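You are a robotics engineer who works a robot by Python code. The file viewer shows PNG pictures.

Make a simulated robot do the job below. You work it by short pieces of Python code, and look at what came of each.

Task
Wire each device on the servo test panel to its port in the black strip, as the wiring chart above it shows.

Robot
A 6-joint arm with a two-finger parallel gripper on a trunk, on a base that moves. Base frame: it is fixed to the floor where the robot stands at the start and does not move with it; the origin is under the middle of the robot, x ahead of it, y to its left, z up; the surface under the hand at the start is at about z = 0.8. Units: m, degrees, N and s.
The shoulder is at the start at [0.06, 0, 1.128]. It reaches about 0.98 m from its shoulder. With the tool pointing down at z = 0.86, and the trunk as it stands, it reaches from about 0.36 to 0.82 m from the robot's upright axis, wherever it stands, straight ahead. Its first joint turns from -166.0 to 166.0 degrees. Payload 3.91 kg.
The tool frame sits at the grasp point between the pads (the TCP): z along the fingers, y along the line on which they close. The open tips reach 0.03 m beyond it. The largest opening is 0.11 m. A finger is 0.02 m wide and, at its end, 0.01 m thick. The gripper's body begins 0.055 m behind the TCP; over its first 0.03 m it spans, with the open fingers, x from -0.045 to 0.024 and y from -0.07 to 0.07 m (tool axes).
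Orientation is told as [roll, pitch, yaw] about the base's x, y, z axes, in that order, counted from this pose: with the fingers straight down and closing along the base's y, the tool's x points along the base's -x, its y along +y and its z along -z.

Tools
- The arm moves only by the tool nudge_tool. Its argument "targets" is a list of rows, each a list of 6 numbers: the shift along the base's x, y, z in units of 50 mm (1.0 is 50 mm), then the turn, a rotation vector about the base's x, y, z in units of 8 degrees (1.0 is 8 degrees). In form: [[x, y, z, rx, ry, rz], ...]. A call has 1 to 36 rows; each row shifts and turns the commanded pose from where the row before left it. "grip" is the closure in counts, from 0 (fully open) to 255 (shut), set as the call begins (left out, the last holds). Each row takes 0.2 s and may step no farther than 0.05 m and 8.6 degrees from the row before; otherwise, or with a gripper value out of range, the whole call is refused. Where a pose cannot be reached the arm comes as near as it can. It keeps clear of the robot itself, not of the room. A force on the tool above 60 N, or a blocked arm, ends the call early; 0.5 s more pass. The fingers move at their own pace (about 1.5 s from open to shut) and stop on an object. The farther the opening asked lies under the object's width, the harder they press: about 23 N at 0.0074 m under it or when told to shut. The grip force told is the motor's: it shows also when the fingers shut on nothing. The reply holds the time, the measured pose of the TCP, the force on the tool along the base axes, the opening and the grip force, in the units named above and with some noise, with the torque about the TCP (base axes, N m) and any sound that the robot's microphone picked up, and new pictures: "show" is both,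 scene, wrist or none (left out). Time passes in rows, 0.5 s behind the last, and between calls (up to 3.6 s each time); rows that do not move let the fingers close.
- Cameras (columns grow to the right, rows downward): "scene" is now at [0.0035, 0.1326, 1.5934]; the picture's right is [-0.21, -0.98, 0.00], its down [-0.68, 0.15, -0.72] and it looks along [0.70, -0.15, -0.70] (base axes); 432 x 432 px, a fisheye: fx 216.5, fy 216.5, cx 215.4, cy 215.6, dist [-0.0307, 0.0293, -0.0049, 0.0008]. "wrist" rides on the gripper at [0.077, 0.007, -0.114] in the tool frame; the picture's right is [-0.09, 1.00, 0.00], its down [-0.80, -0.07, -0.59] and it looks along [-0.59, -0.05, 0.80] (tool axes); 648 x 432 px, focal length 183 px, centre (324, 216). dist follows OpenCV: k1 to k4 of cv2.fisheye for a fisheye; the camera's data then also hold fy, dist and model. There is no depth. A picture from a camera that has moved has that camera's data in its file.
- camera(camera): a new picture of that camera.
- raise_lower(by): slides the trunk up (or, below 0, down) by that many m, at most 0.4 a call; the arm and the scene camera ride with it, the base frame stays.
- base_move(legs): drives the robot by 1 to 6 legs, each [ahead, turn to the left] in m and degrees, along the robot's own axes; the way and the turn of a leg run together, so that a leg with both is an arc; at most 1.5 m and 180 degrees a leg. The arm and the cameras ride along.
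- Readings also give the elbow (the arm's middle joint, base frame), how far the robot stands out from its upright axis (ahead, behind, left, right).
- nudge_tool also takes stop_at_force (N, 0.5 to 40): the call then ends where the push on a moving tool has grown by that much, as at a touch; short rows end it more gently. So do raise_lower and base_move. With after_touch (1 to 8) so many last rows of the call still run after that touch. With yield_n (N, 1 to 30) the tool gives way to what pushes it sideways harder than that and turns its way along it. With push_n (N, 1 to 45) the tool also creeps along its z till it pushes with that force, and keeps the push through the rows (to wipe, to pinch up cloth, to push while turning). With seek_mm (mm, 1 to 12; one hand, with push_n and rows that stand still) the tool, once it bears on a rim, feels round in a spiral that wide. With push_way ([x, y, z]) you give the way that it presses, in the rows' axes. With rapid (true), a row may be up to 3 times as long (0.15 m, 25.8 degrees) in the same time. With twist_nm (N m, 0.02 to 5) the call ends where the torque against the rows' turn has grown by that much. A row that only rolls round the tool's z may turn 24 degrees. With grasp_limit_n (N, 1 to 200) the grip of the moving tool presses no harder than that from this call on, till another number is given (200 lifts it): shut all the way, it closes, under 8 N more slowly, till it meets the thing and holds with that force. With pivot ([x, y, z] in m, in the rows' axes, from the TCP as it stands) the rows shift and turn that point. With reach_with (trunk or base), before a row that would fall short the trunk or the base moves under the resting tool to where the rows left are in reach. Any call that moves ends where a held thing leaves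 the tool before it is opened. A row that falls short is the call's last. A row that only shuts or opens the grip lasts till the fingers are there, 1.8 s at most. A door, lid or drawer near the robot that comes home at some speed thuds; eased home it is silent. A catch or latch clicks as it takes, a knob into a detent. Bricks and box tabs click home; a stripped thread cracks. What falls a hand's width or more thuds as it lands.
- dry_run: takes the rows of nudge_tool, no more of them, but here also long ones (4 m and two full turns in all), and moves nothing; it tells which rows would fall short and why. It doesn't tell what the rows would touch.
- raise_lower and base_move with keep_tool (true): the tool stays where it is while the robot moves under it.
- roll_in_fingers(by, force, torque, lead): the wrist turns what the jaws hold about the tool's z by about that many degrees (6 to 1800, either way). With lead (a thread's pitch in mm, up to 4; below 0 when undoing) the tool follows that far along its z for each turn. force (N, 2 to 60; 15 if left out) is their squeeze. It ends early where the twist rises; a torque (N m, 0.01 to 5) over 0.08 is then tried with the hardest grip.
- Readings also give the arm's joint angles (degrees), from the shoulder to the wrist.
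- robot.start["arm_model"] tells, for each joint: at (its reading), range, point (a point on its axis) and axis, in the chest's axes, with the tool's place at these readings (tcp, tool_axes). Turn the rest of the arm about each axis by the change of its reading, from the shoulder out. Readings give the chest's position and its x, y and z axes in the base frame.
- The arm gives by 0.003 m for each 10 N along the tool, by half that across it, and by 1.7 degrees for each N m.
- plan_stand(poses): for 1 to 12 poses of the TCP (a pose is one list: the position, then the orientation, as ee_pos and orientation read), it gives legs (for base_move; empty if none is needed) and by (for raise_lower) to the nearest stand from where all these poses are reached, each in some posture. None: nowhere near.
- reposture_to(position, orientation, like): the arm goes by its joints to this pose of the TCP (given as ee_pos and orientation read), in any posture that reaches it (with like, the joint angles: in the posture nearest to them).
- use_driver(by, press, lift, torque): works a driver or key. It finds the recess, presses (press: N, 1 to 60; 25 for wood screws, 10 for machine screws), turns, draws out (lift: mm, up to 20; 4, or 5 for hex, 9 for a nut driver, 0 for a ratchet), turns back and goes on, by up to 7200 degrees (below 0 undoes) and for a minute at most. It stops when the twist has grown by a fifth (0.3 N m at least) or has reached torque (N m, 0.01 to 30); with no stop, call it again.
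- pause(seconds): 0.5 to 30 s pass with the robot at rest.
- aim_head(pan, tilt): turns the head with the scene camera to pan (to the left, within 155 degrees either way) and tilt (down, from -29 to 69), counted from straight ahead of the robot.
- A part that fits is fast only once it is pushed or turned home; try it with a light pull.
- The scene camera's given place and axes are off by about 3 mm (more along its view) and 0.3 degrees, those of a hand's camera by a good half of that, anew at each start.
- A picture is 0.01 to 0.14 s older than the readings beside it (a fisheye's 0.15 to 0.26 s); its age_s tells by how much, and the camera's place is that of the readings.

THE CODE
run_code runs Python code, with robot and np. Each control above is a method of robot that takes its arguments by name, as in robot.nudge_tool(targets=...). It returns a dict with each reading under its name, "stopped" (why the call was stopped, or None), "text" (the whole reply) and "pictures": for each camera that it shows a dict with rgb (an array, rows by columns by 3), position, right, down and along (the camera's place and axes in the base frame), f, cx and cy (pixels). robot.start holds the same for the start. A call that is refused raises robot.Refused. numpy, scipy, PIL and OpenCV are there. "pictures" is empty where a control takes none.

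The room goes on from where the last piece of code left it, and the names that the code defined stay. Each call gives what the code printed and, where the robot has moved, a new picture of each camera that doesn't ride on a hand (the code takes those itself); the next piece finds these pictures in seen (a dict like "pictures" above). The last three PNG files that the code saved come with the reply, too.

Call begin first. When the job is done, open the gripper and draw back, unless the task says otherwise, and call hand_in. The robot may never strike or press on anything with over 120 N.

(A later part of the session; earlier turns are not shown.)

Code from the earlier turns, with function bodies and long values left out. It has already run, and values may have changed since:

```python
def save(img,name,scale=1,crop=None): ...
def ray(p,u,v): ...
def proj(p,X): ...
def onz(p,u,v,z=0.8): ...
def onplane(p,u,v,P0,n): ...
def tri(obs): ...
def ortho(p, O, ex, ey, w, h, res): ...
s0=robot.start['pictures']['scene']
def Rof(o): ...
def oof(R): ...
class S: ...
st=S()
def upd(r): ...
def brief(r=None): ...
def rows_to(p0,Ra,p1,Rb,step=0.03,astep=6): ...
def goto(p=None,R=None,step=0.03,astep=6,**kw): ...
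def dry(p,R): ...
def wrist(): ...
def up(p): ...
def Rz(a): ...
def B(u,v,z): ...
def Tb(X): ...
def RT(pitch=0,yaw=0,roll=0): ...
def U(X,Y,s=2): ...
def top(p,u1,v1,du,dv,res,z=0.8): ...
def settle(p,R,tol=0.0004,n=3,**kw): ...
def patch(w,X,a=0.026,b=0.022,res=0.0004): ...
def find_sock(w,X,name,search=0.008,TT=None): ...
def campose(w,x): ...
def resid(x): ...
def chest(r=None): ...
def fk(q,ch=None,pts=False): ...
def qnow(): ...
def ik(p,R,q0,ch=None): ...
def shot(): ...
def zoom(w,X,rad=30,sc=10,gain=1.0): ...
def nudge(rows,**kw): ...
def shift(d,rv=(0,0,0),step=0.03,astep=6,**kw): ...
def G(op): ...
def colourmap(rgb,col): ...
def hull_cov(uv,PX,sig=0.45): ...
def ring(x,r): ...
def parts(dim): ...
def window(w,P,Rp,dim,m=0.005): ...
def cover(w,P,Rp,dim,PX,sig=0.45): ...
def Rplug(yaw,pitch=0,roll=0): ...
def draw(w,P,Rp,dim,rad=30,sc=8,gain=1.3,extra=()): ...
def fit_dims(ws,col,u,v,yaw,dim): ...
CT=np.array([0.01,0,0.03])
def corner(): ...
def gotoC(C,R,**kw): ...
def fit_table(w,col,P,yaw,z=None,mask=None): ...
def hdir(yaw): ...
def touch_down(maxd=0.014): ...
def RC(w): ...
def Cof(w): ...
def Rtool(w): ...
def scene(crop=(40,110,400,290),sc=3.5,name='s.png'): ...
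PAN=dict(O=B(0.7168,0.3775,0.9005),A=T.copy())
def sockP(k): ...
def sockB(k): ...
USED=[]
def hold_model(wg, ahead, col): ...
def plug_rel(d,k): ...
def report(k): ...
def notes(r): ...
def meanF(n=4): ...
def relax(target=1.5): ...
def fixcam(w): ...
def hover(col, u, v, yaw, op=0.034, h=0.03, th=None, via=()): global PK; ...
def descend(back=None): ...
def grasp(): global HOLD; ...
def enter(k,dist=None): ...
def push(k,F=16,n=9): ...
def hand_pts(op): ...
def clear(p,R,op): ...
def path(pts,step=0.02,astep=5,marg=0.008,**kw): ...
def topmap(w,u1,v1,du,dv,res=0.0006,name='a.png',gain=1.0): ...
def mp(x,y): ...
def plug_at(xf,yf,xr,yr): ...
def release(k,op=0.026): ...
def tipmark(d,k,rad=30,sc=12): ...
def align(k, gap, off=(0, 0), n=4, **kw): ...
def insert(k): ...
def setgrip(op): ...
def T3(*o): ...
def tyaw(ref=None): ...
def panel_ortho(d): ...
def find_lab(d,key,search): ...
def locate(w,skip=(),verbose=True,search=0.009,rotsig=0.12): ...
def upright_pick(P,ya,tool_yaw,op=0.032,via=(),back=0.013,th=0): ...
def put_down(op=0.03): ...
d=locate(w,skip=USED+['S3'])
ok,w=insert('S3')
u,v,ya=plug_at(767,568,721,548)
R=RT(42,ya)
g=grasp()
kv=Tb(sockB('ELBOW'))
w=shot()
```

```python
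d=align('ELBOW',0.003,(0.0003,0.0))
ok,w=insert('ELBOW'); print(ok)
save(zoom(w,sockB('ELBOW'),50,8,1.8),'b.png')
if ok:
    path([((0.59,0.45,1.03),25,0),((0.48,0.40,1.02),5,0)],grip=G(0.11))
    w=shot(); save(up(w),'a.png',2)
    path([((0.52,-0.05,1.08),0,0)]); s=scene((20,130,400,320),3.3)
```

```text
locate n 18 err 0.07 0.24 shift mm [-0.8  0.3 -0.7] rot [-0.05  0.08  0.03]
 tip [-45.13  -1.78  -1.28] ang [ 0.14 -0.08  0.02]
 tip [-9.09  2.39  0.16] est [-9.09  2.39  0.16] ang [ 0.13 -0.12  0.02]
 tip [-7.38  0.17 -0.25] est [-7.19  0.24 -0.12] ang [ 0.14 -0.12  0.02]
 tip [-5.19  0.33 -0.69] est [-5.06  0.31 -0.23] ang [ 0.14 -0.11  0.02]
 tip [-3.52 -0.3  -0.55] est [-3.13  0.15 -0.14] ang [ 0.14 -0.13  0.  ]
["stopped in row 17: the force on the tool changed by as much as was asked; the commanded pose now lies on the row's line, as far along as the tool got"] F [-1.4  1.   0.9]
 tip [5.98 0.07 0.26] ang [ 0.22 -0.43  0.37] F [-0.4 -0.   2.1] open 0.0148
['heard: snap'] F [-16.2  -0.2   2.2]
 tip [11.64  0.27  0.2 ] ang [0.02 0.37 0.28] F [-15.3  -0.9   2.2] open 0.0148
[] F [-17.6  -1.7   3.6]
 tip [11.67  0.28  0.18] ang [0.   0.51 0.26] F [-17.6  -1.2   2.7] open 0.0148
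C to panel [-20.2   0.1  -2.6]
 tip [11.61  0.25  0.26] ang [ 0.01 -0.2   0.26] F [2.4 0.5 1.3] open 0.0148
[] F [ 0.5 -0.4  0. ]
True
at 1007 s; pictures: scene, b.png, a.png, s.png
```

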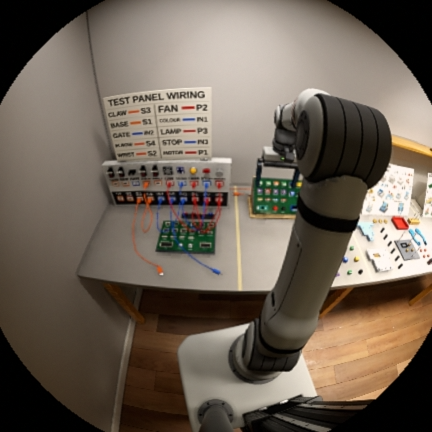

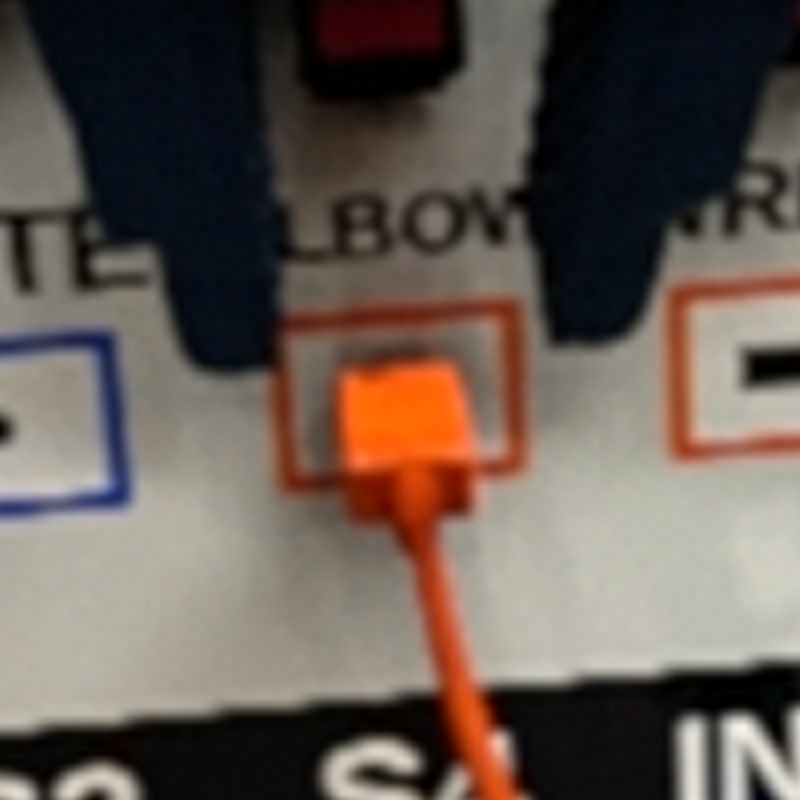

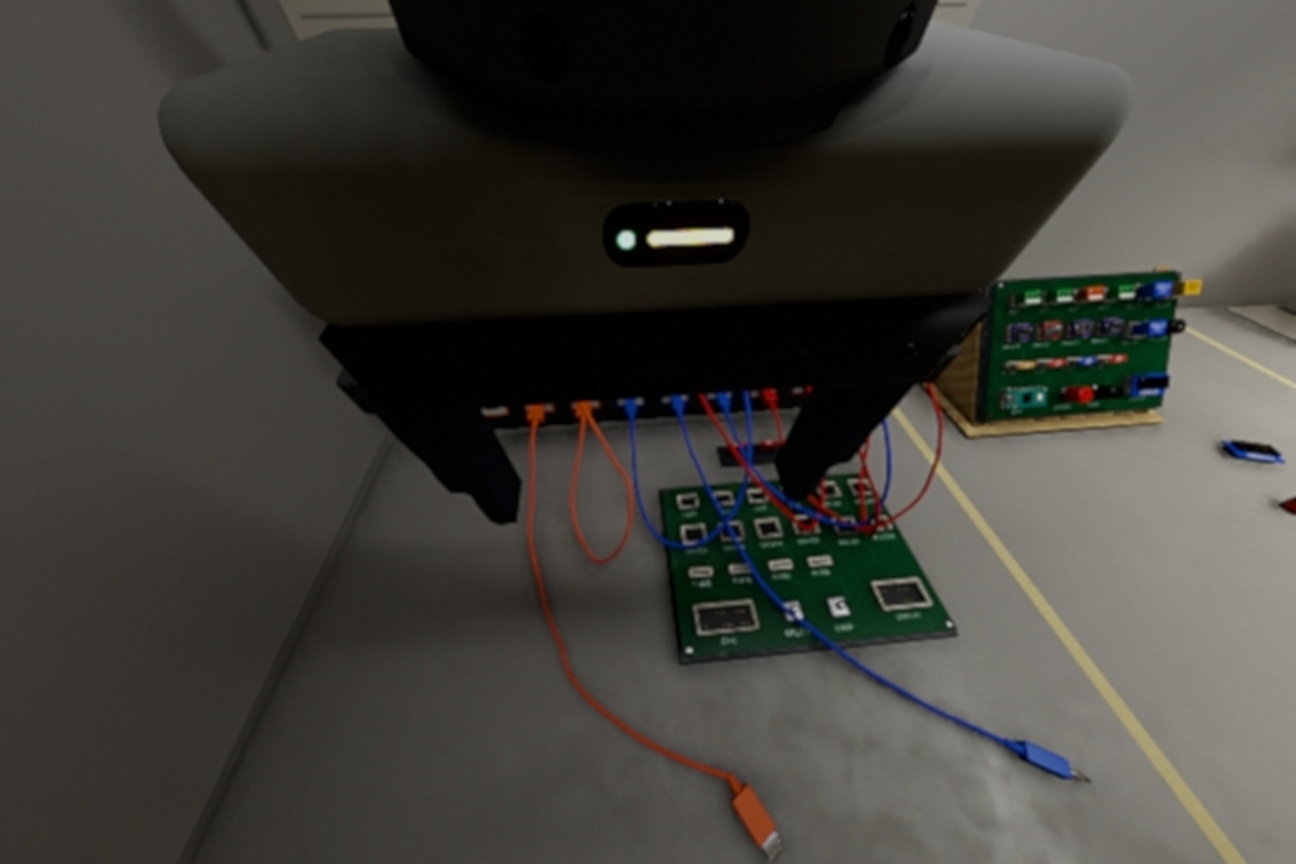

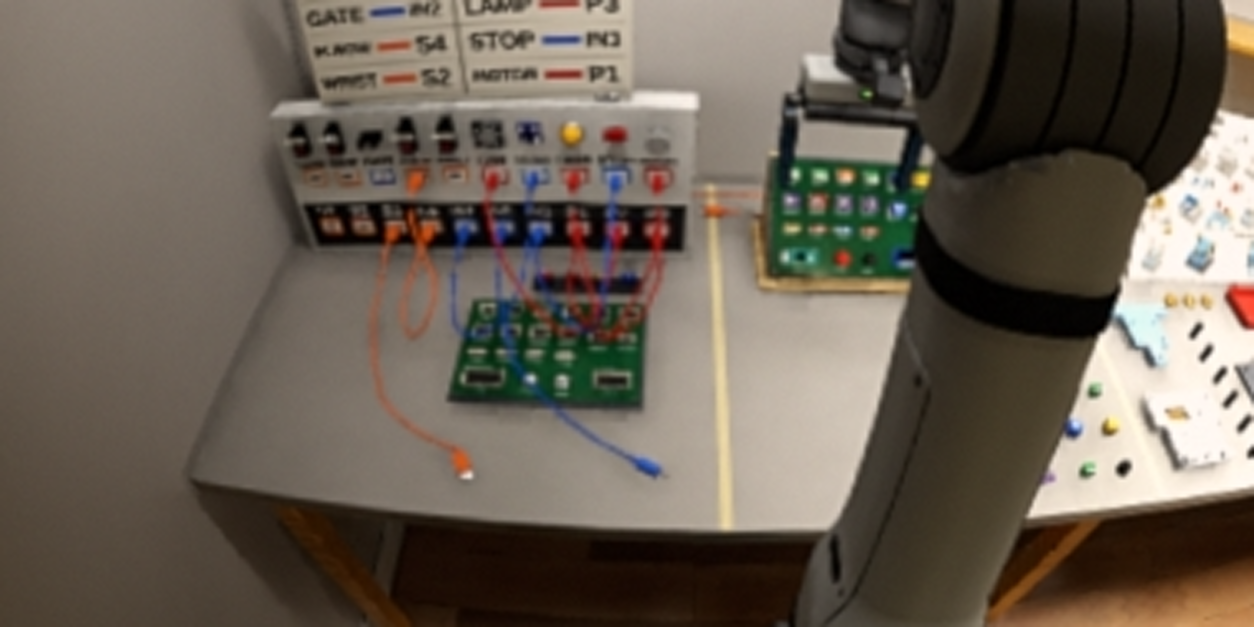

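```python
print('leg foot',Tb(onz(s,305,326,0.0)),'leg top',Tb(onz(s,349,289,0.76)))
r=upd(robot.raise_lower(by=0.13)); print(r['chest position'])
path([((0.50,0.0,1.05),10,-60),((0.42,0.0,0.97),35,-135)])
wb1=shot(); save(up(wb1),'a.png',2); print(st.r['joint angles'])
path([((0.30,0.40,1.0),20,-70),((0.18,0.42,0.92),35,-85)])
wb2=shot(); save(up(wb2),'b.png',2); print(st.r['joint angles'])
```

```text
leg foot [ 0.3766 -0.5039  0.    ] leg top [ 0.3    -0.4111  0.76  ]
[0.001, 0.0006, 1.1504]
[4.5, 31.6, 0.0, 118.9, -22.3, 60.8, 160.7]
[-64.0, 45.3, 0.0, 101.7, -10.4, 67.4, 170.0]
at 1023 s; pictures: scene, a.png, b.png
```

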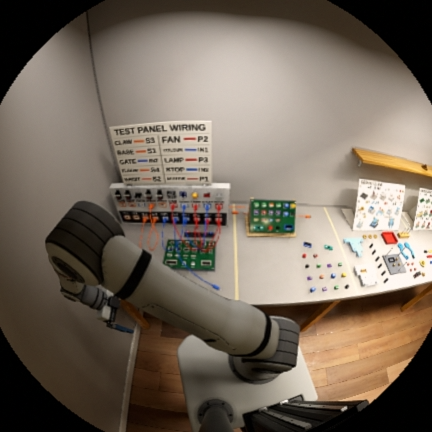

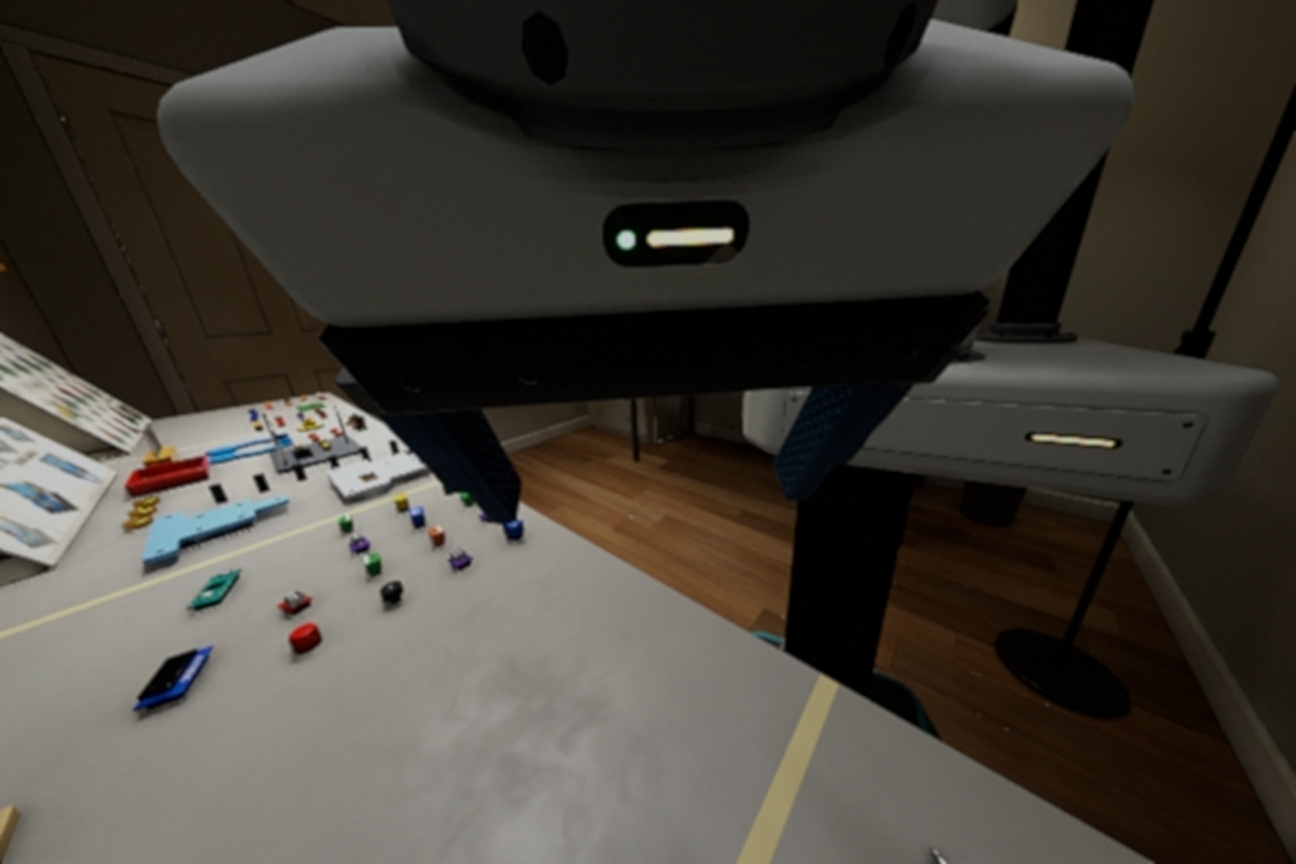

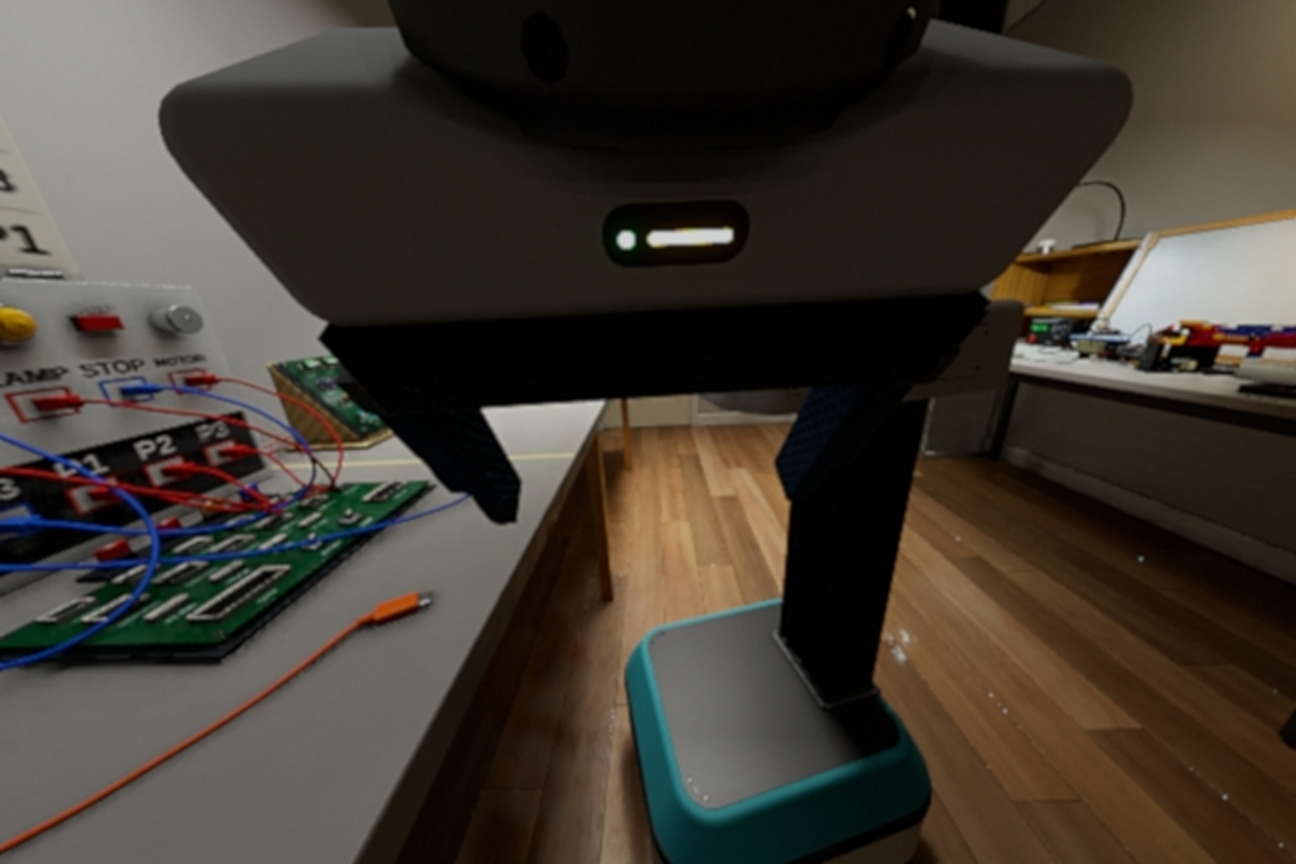

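```python
for q in [(1180,502),(1270,372),(870,470)]:
    print(onplane(wb1,*U(*q),[0.18,0,0],[1,0,0]))
print('corner',onz(robot.start['pictures']['scene'],183,338,0.968))
path([((0.32,0.38,1.05),15,-45),((0.45,0.10,1.12),0,0)])
r=upd(robot.base_move(legs=[[0,-14.3],[0.20,0]])); print(r['text'])
```

```text
[0.18   0.1665 0.9094]
[0.18  0.176 0.995]
[ 0.18   -0.0074  0.9029]
corner [0.1628 0.1923 0.968 ]
clock: 1032.0
ee_pos: [0.6415, -0.1893, 1.1528]
orientation: [0.0, 0.0, -29.1]
contact_force: [-0.7, 0.3, -0.3]
wrist_torque: [0.02, -0.02, 0.0]
opening: 0.1098
finger_force: 0.0
joint angles: [2.2, 6.9, 0.0, 118.8, -0.1, 54.1, 12.0]
elbow: [0.3314, -0.0952, 1.5436]
trunk travel left (down, up): [-0.576, 0.034]
robot x, y, heading: [0.1928, -0.0505, -14.9]
stands out: [0.515, 0.26, 0.263, 0.263]
chest position: [0.193, -0.0521, 1.1511]
chest axes: [[0.9663, -0.2573, 0.0002], [0.2573, 0.9663, 0.0], [-0.0002, 0.0001, 1.0]]
head pan, tilt: [-12.3, 44.3]
at 1032 s; pictures: scene
```

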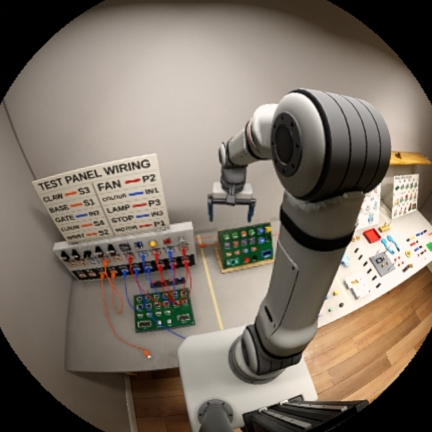

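```python
print(fk(qnow())[0],st.p)
path([((0.60,0.22,1.08),15,0)])
w=shot(); d=locate(w,skip=USED,search=0.015,rotsig=0.5); save(up(w),'c.png',1)
path([((0.70,-0.10,1.10),0,0),((0.835,-0.25,1.06),0,0)])
wr1=shot(); save(up(wr1),'a.png',2); topmap(wr1,0.98,0.20,0.36,0.78,0.0006,name='b.png')
```

```text
[ 0.6416 -0.1881  1.1537] [ 0.6415 -0.1893  1.1528]
locate n 7 err 0.03 0.11 shift mm [ 1.9 -0.2 -1.4] rot [-0.1   0.06 -0.05]
at 1042 s; pictures: scene, c.png, a.png, b.png
```

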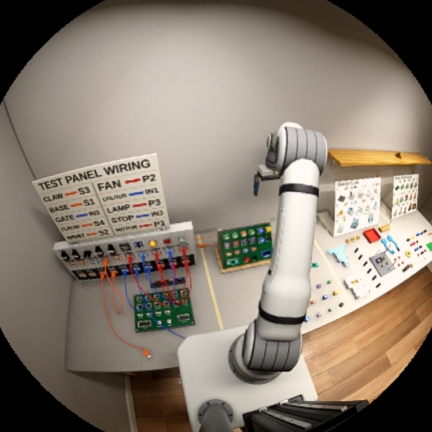

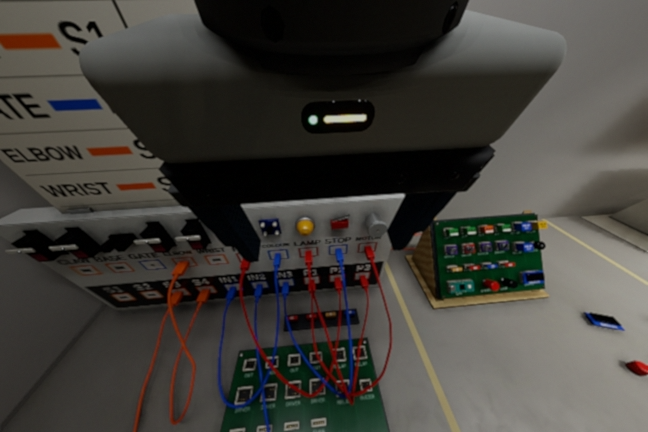

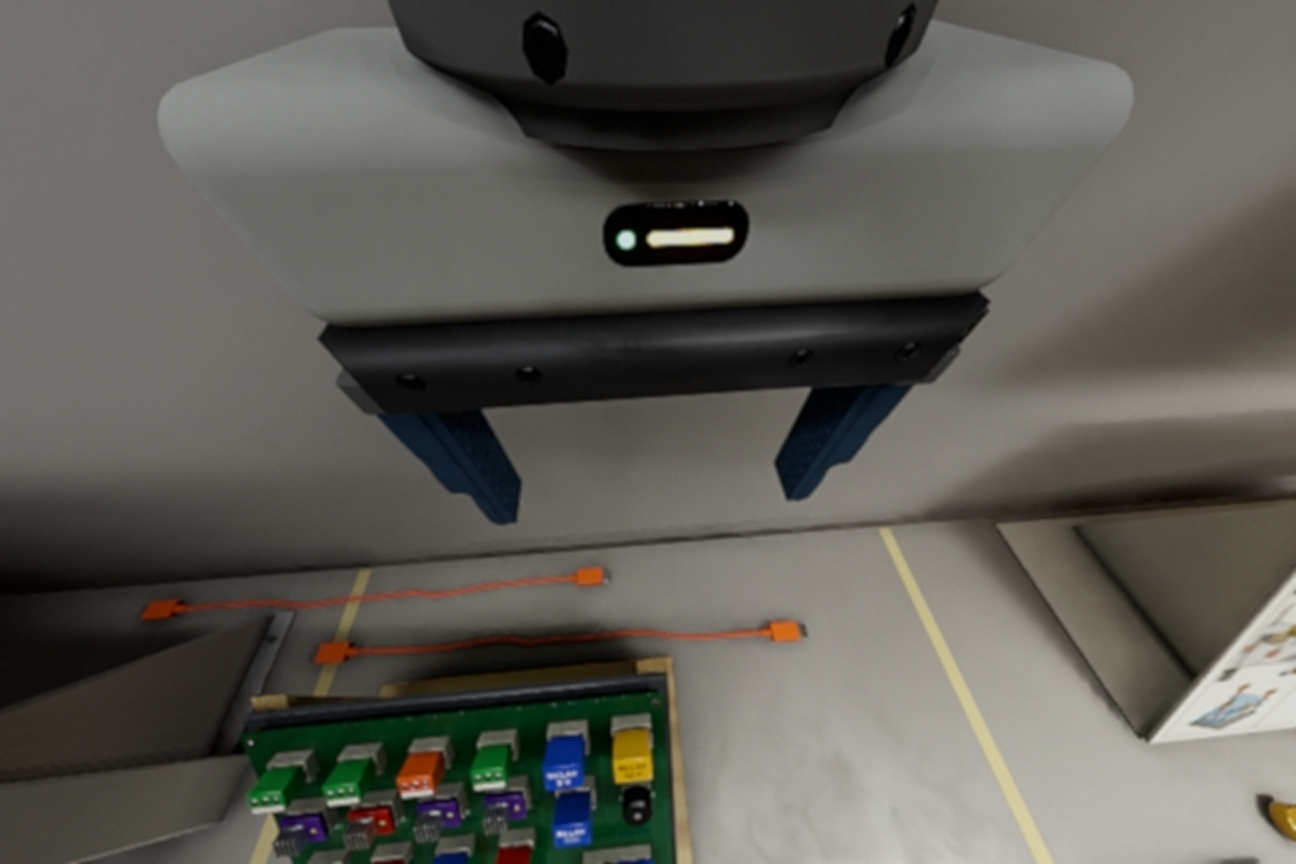

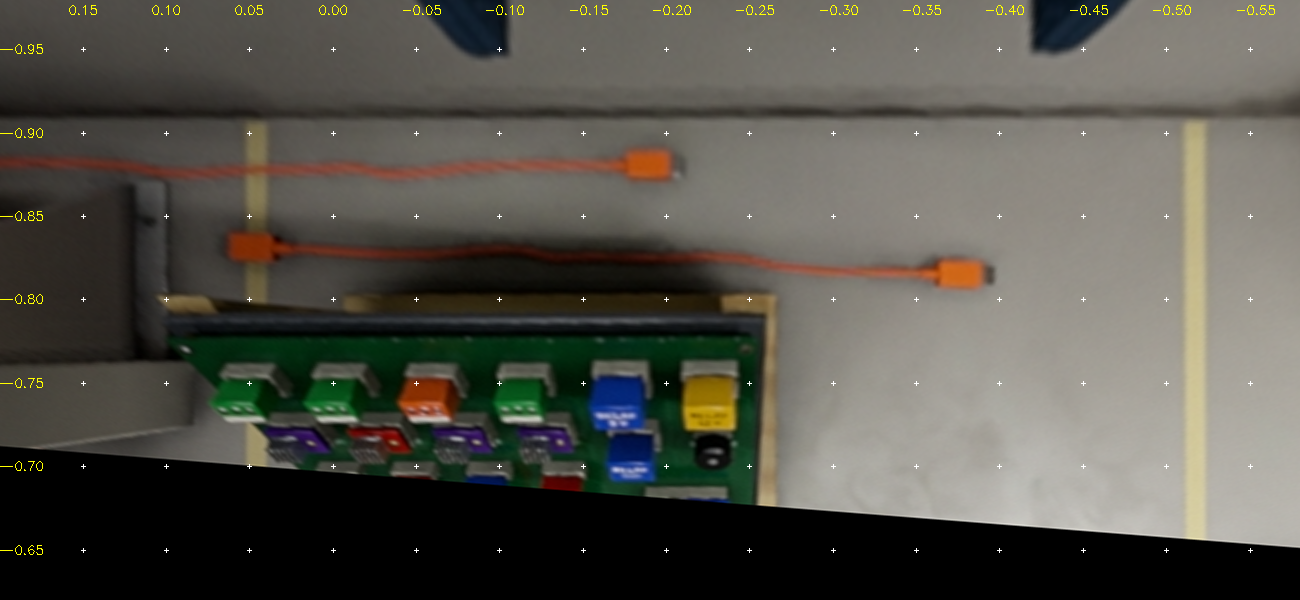

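```python
def hand_pts(op):
    f=[[x,s*(op/2+t),z] for x in(-0.01,0.01) for s in(-1,1) for t,z in((0,0.03),(0.01,0.03),(0.016,0.012),(0.02,-0.05))]
    b=[[x,y,z] for x in(-0.045,0.024) for y in(-0.072,-0.035,0,0.035,0.072) for z in(-0.055,-0.085,-0.12)]
    c=[[x,y,z] for x in(0.062,0.105) for y in(-0.015,0.028) for z in(-0.147,-0.103)]
    wr=[[0.046*np.cos(a),0.046*np.sin(a),z] for a in np.arange(8)*np.pi/4 for z in(-0.15,-0.2,-0.26)]
    return np.array(f+b+c+wr)
def clear(p,R,op):
    X=(p+hand_pts(op)@R.T-PAN['O'])@PAN['A']+[0.7259,0.3796,0.8977]; u,v,z=X.T; out={}
    inp=(v>0.085)&(v<0.675)&(u<0.87)
    out['panel']=np.min(np.where(inp,np.where((z>0.985)&(z<1.045),0.692,0.726)-u,1))
    out['wall']=min(0.715-v.max(),0.916-u.max())
    ds=np.max([v+0.005,-0.258-v,0.66-u,u-0.795,z-0.957,(z-(0.845+(u-0.66)*1.15))/1.52],0)
    out['stand']=ds.min()
    out['card']=np.min(np.where(u>0.68,v+0.60,1))
    out['table']=z[16:].min()-0.802
    return out
u,v,ya=plug_at(984,274,939,273)
P,ya,e=fit_table(wr1,'orange',B(u,v,0.805),ya); print(Tb(P),ya,e)
g=upright_pick(P,ya,ya,op=0.036,via=[((0.80,-0.38,1.04),0,-45),((0.81,-0.38,0.95),0,-90)])
save(g,'a.png')
```

```text
[ 0.815  -0.3881  0.8038] -92.8760992284257 0.1443439893165146
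touch [ 0.8174 -0.3659  0.8005]
t 1055.8 pos [0.7018, -0.5631, 0.8303] ori [0.1, 0.2, -107.1] F [0.0, -0.3, 0.4] T [0.01, -0.01, -0.04] open 0.0151 gf 23.1 stop None
at 1058 s; pictures: scene, a.png
```

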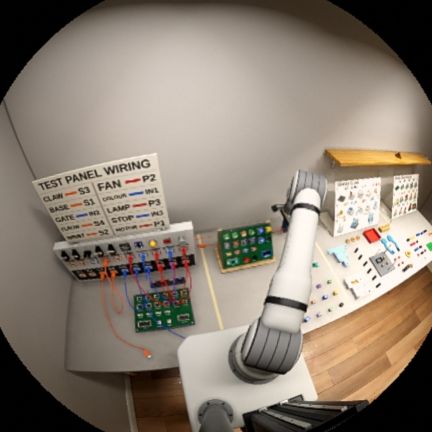

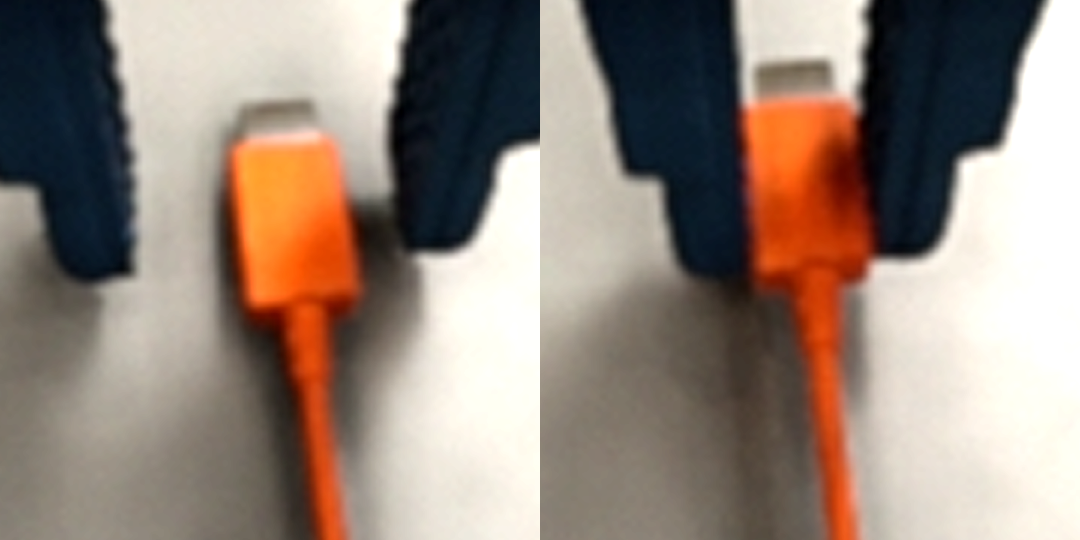

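```python
path([((0.81,-0.42,0.825),0,-85),((0.79,-0.455,0.825),0,-55),((0.79,-0.455,0.812),0,-55)],step=0.008)
put_down(0.034)
c=Tb(corner())+Tb(hdir(-55))*0.023
path([((0.785,-0.45,0.87),0,-55)])
w=shot(); P,ya,e=fit_table(w,'orange',B(c[0],c[1],0.805),-55); print(Tb(P),ya,e)
c=Tb(P)
w=hover('orange',c[0],c[1],ya,op=0.034)
save(up(w),'a.png',2)
w=descend(0.0205); g=grasp(); save(np.hstack([PK['im'],PK['im2'],g]),'b.png')
```

```text
touch [ 0.789  -0.4555  0.8008]
[ 0.7989 -0.4814  0.8038] -71.71932649813144 0.15146064400755246
plug [ 0.7991 -0.4826  0.8038] -72.3 res 0.172 q [32.3, 59.9, 0.0, 91.2, -103.5, 25.2, 135.7]
 touch z 0.8008 rel mm [20.6 -2.1  3.3] yaw 0.8 res 0.171
 touch z 0.7994 rel mm [21.   0.7  3.3] yaw 1.6 res 0.198
t 1082.3 pos [0.654, -0.6289, 0.8484] ori [-0.2, -42.3, -86.1] F [-0.4, 0.3, 0.0] T [-0.02, -0.01, 0.0] open 0.015 gf 22.8 stop None
at 1082 s; pictures: scene, a.png, b.png
```

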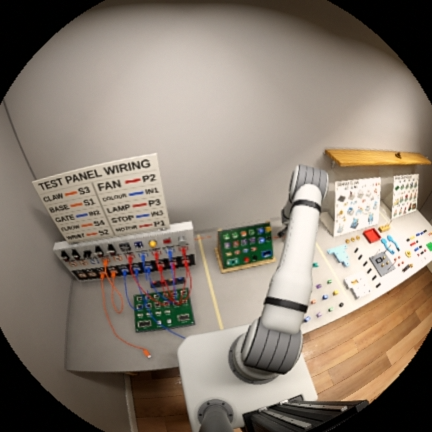

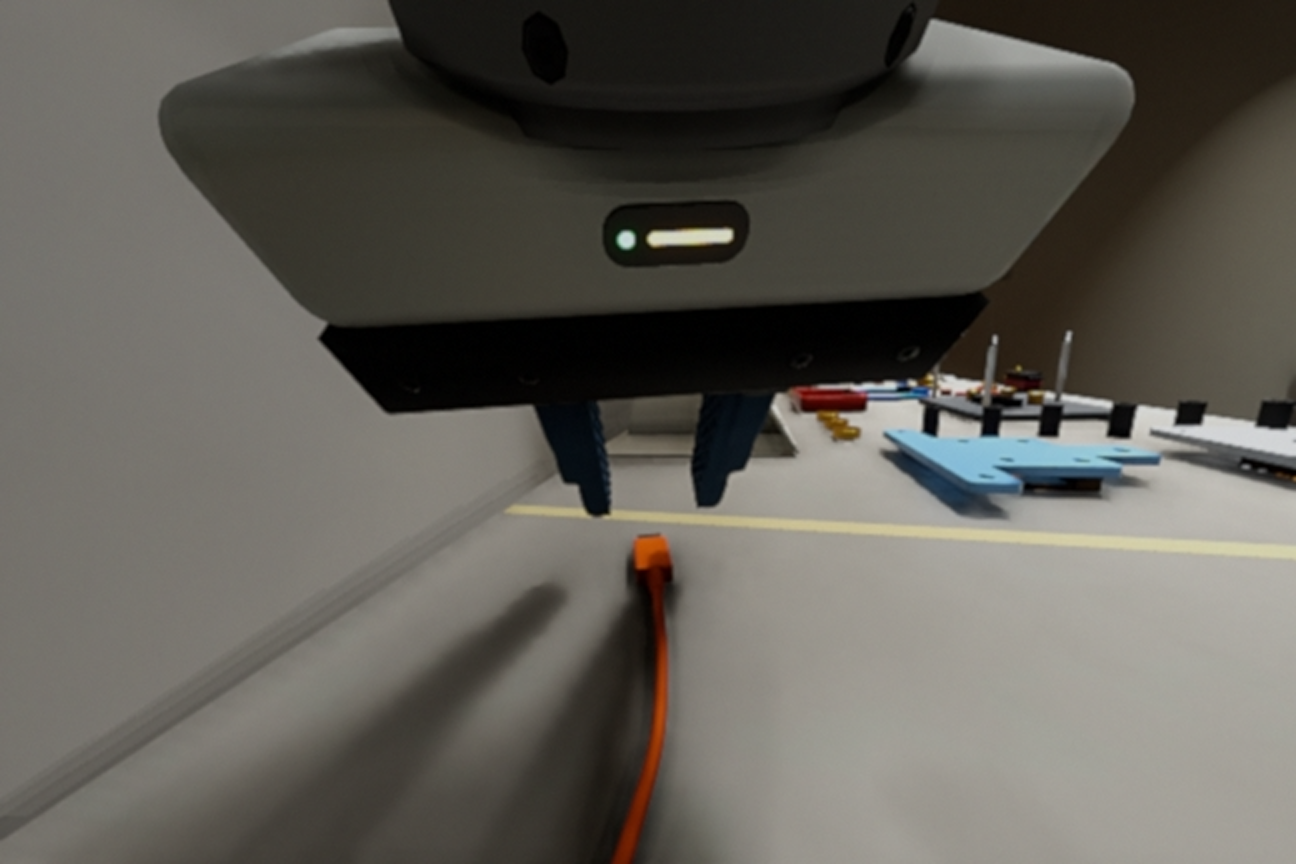

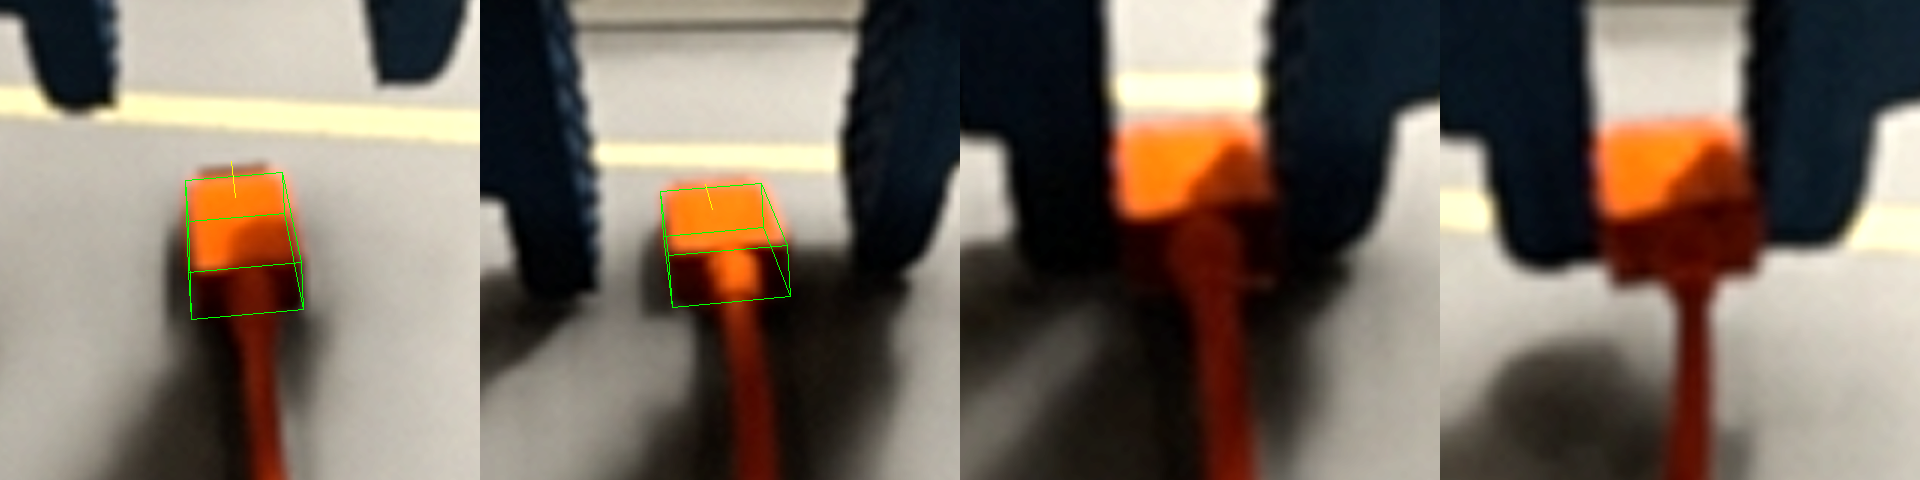

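```python
path([((0.82,-0.47,0.90),42,-72),((0.83,-0.47,1.15),42,-72),((0.83,-0.44,1.32),42,-72)],step=0.008)
robot.pause(seconds=3); brief(); print(st.r['joint angles'])
s=scene((150,60,420,320),4)
def dry_path(pts):
    p,R=st.p,st.R; rows=[]
    for (c,th,ya,*ro) in pts:
        Rn=RT(th,ya,*ro); pn=B(*c)-Rn@CT; rows+=rows_to(p,R,pn,Rn,0.08,15); p,R=pn,Rn
    return robot.dry_run(targets=[[float(x) for x in q] for q in rows])['text']
carry=[((0.72,-0.38,1.40),42,-45),((0.66,-0.15,1.40),42,-15),((0.63,0.15,1.40),42,10),((0.50,0.42,1.38),42,35),((0.385,0.49,1.28),42,45)]
print(dry_path(carry))
```

```text
t 1096.3 pos [0.7002, -0.617, 1.3493] ori [0.2, -41.9, -86.2] F [0.5, -0.9, -1.2] T [0.0, -0.02, 0.01] open 0.015 gf 23.1 stop None
[28.3, 29.8, 0.0, 62.4, -32.0, 58.8, 52.8]
every row is in reach
at 1099 s; pictures: scene, s.png
```

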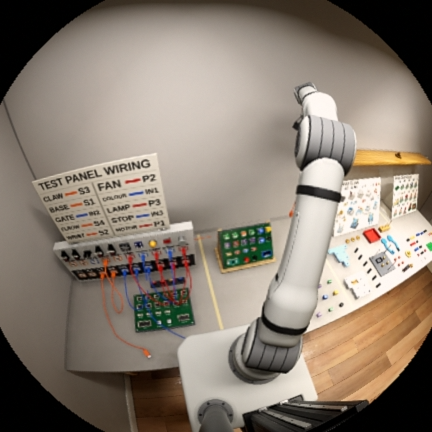

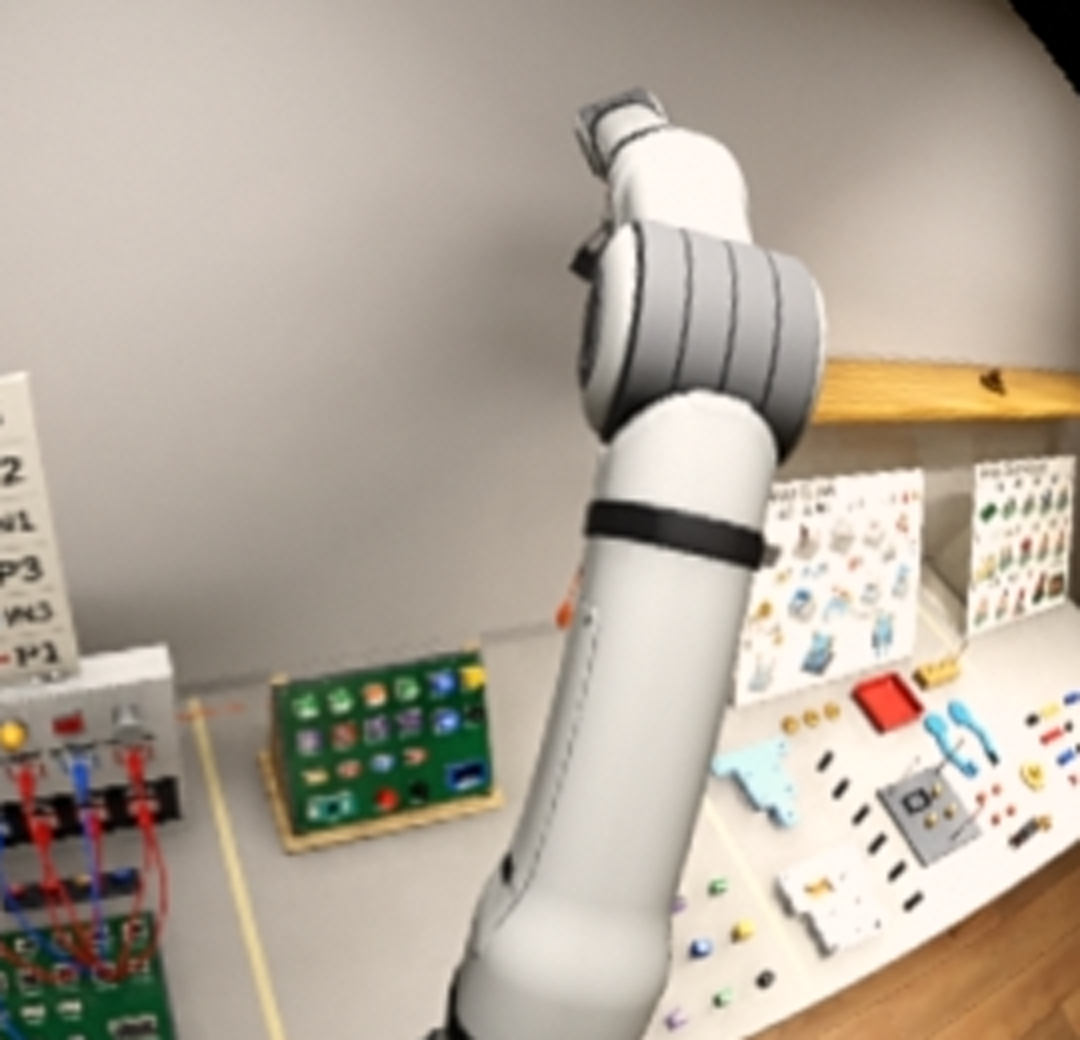

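```python
print('shelf end',Tb(onplane(s0,353,146,B(0.918,0,0),B(1,0,0))))
path([((0.80,-0.43,1.40),42,-65)]+carry,step=0.012,astep=2.5)
robot.pause(seconds=5); brief(); print(st.r['joint angles'])
s=scene((20,130,280,400),4)
```

```text
shelf end [ 0.918 -0.57   1.206]
t 1121.5 pos [0.4796, 0.3738, 1.3081] ori [-0.3, -41.8, 31.2] F [0.4, -0.3, 0.3] T [0.01, -0.03, 0.0] open 0.015 gf 23.2 stop None
[-88.0, -1.6, 0.0, 111.4, -40.0, 44.2, 64.8]
at 1127 s; pictures: scene, s.png
```

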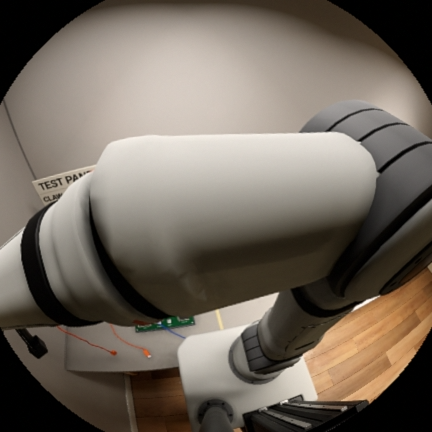

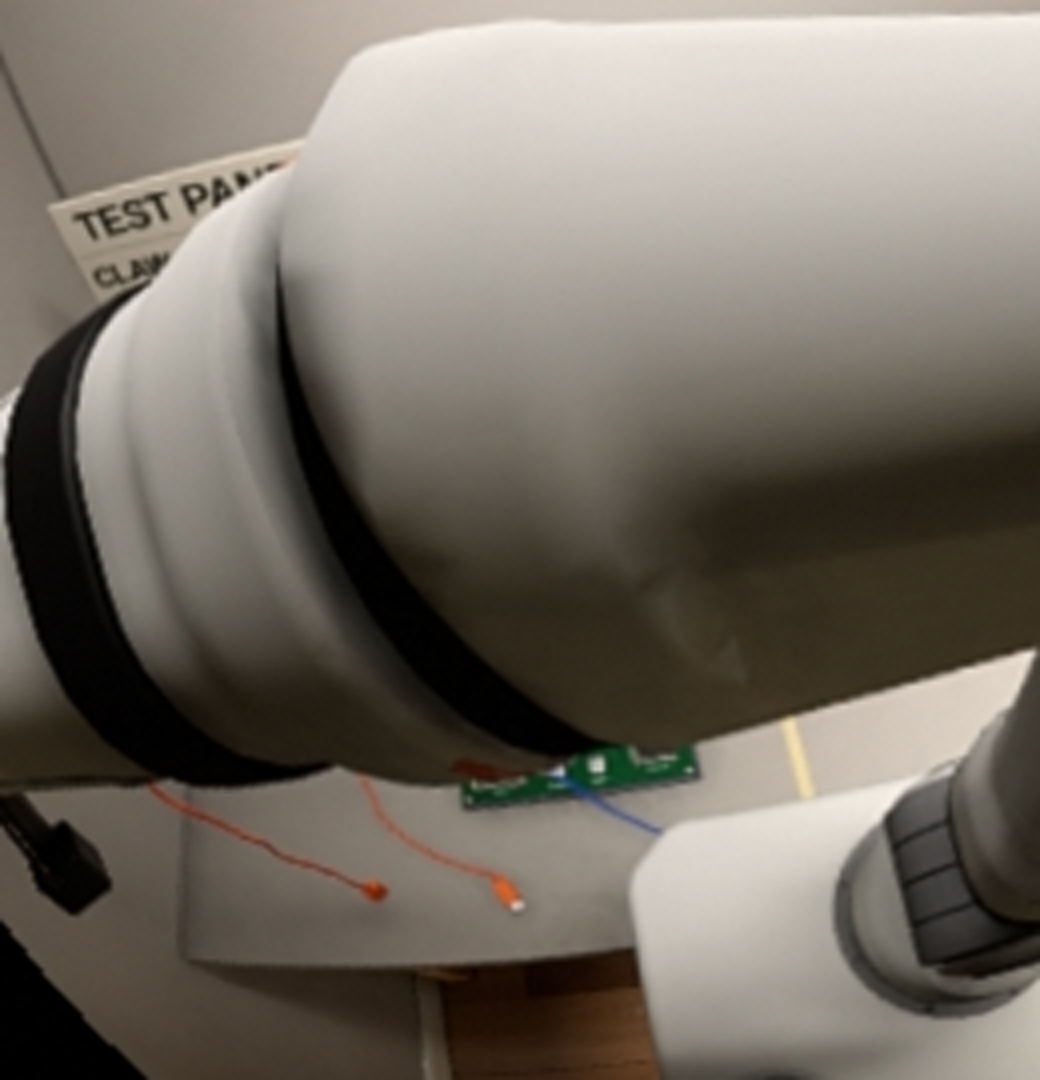

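```python
kv=Tb(sockB('S2'))
path([((0.385,0.49,1.23),42,45),((0.44,0.54,1.19),42,42),((0.52,0.60,1.13),42,35),((0.60,0.62,1.02),42,20),((0.625,0.59,0.92),42,5),((0.65,kv[1],kv[2]-0.002),42,0)],step=0.008)
print(st.r['joint angles'])
d=align('S2',0.003,(0.0003,0.0001))
w=shot(); d=locate(w,skip=USED+['S2']); save(tipmark(d,'S2',30,8),'b.png'); save(up(w),'a.png',2); s=scene((20,160,280,400),4)
```

```text
[-68.3, 61.7, 0.0, 81.1, -67.9, 41.8, 122.4]
locate n 7 err 0.02 0.19 shift mm [ 0.3 -0.3 -1.1] rot [ 0.02  0.08 -0.  ]
 tip [-44.22   1.04   3.04] ang [-0.27  0.44 -0.15]
 tip [-10.99   0.02  -0.18] est [-10.99   0.02  -0.18] ang [-0.25  0.45 -0.12]
 tip [-6.31 -0.02  0.13] est [-6.66  0.14  0.12] ang [-0.28  0.49 -0.14]
 tip [-4.78  0.38  0.37] est [-4.93  0.33  0.19] ang [-0.27  0.49 -0.14]
 tip [-3.48  0.46  0.55] est [-3.12  0.34  0.21] ang [-0.26  0.48 -0.14]
locate n 8 err 0.07 0.28 shift mm [-1.2 -1.   0.3] rot [-0.02  0.12  0.11]
at 1151 s; pictures: scene, b.png, a.png, s.png
```

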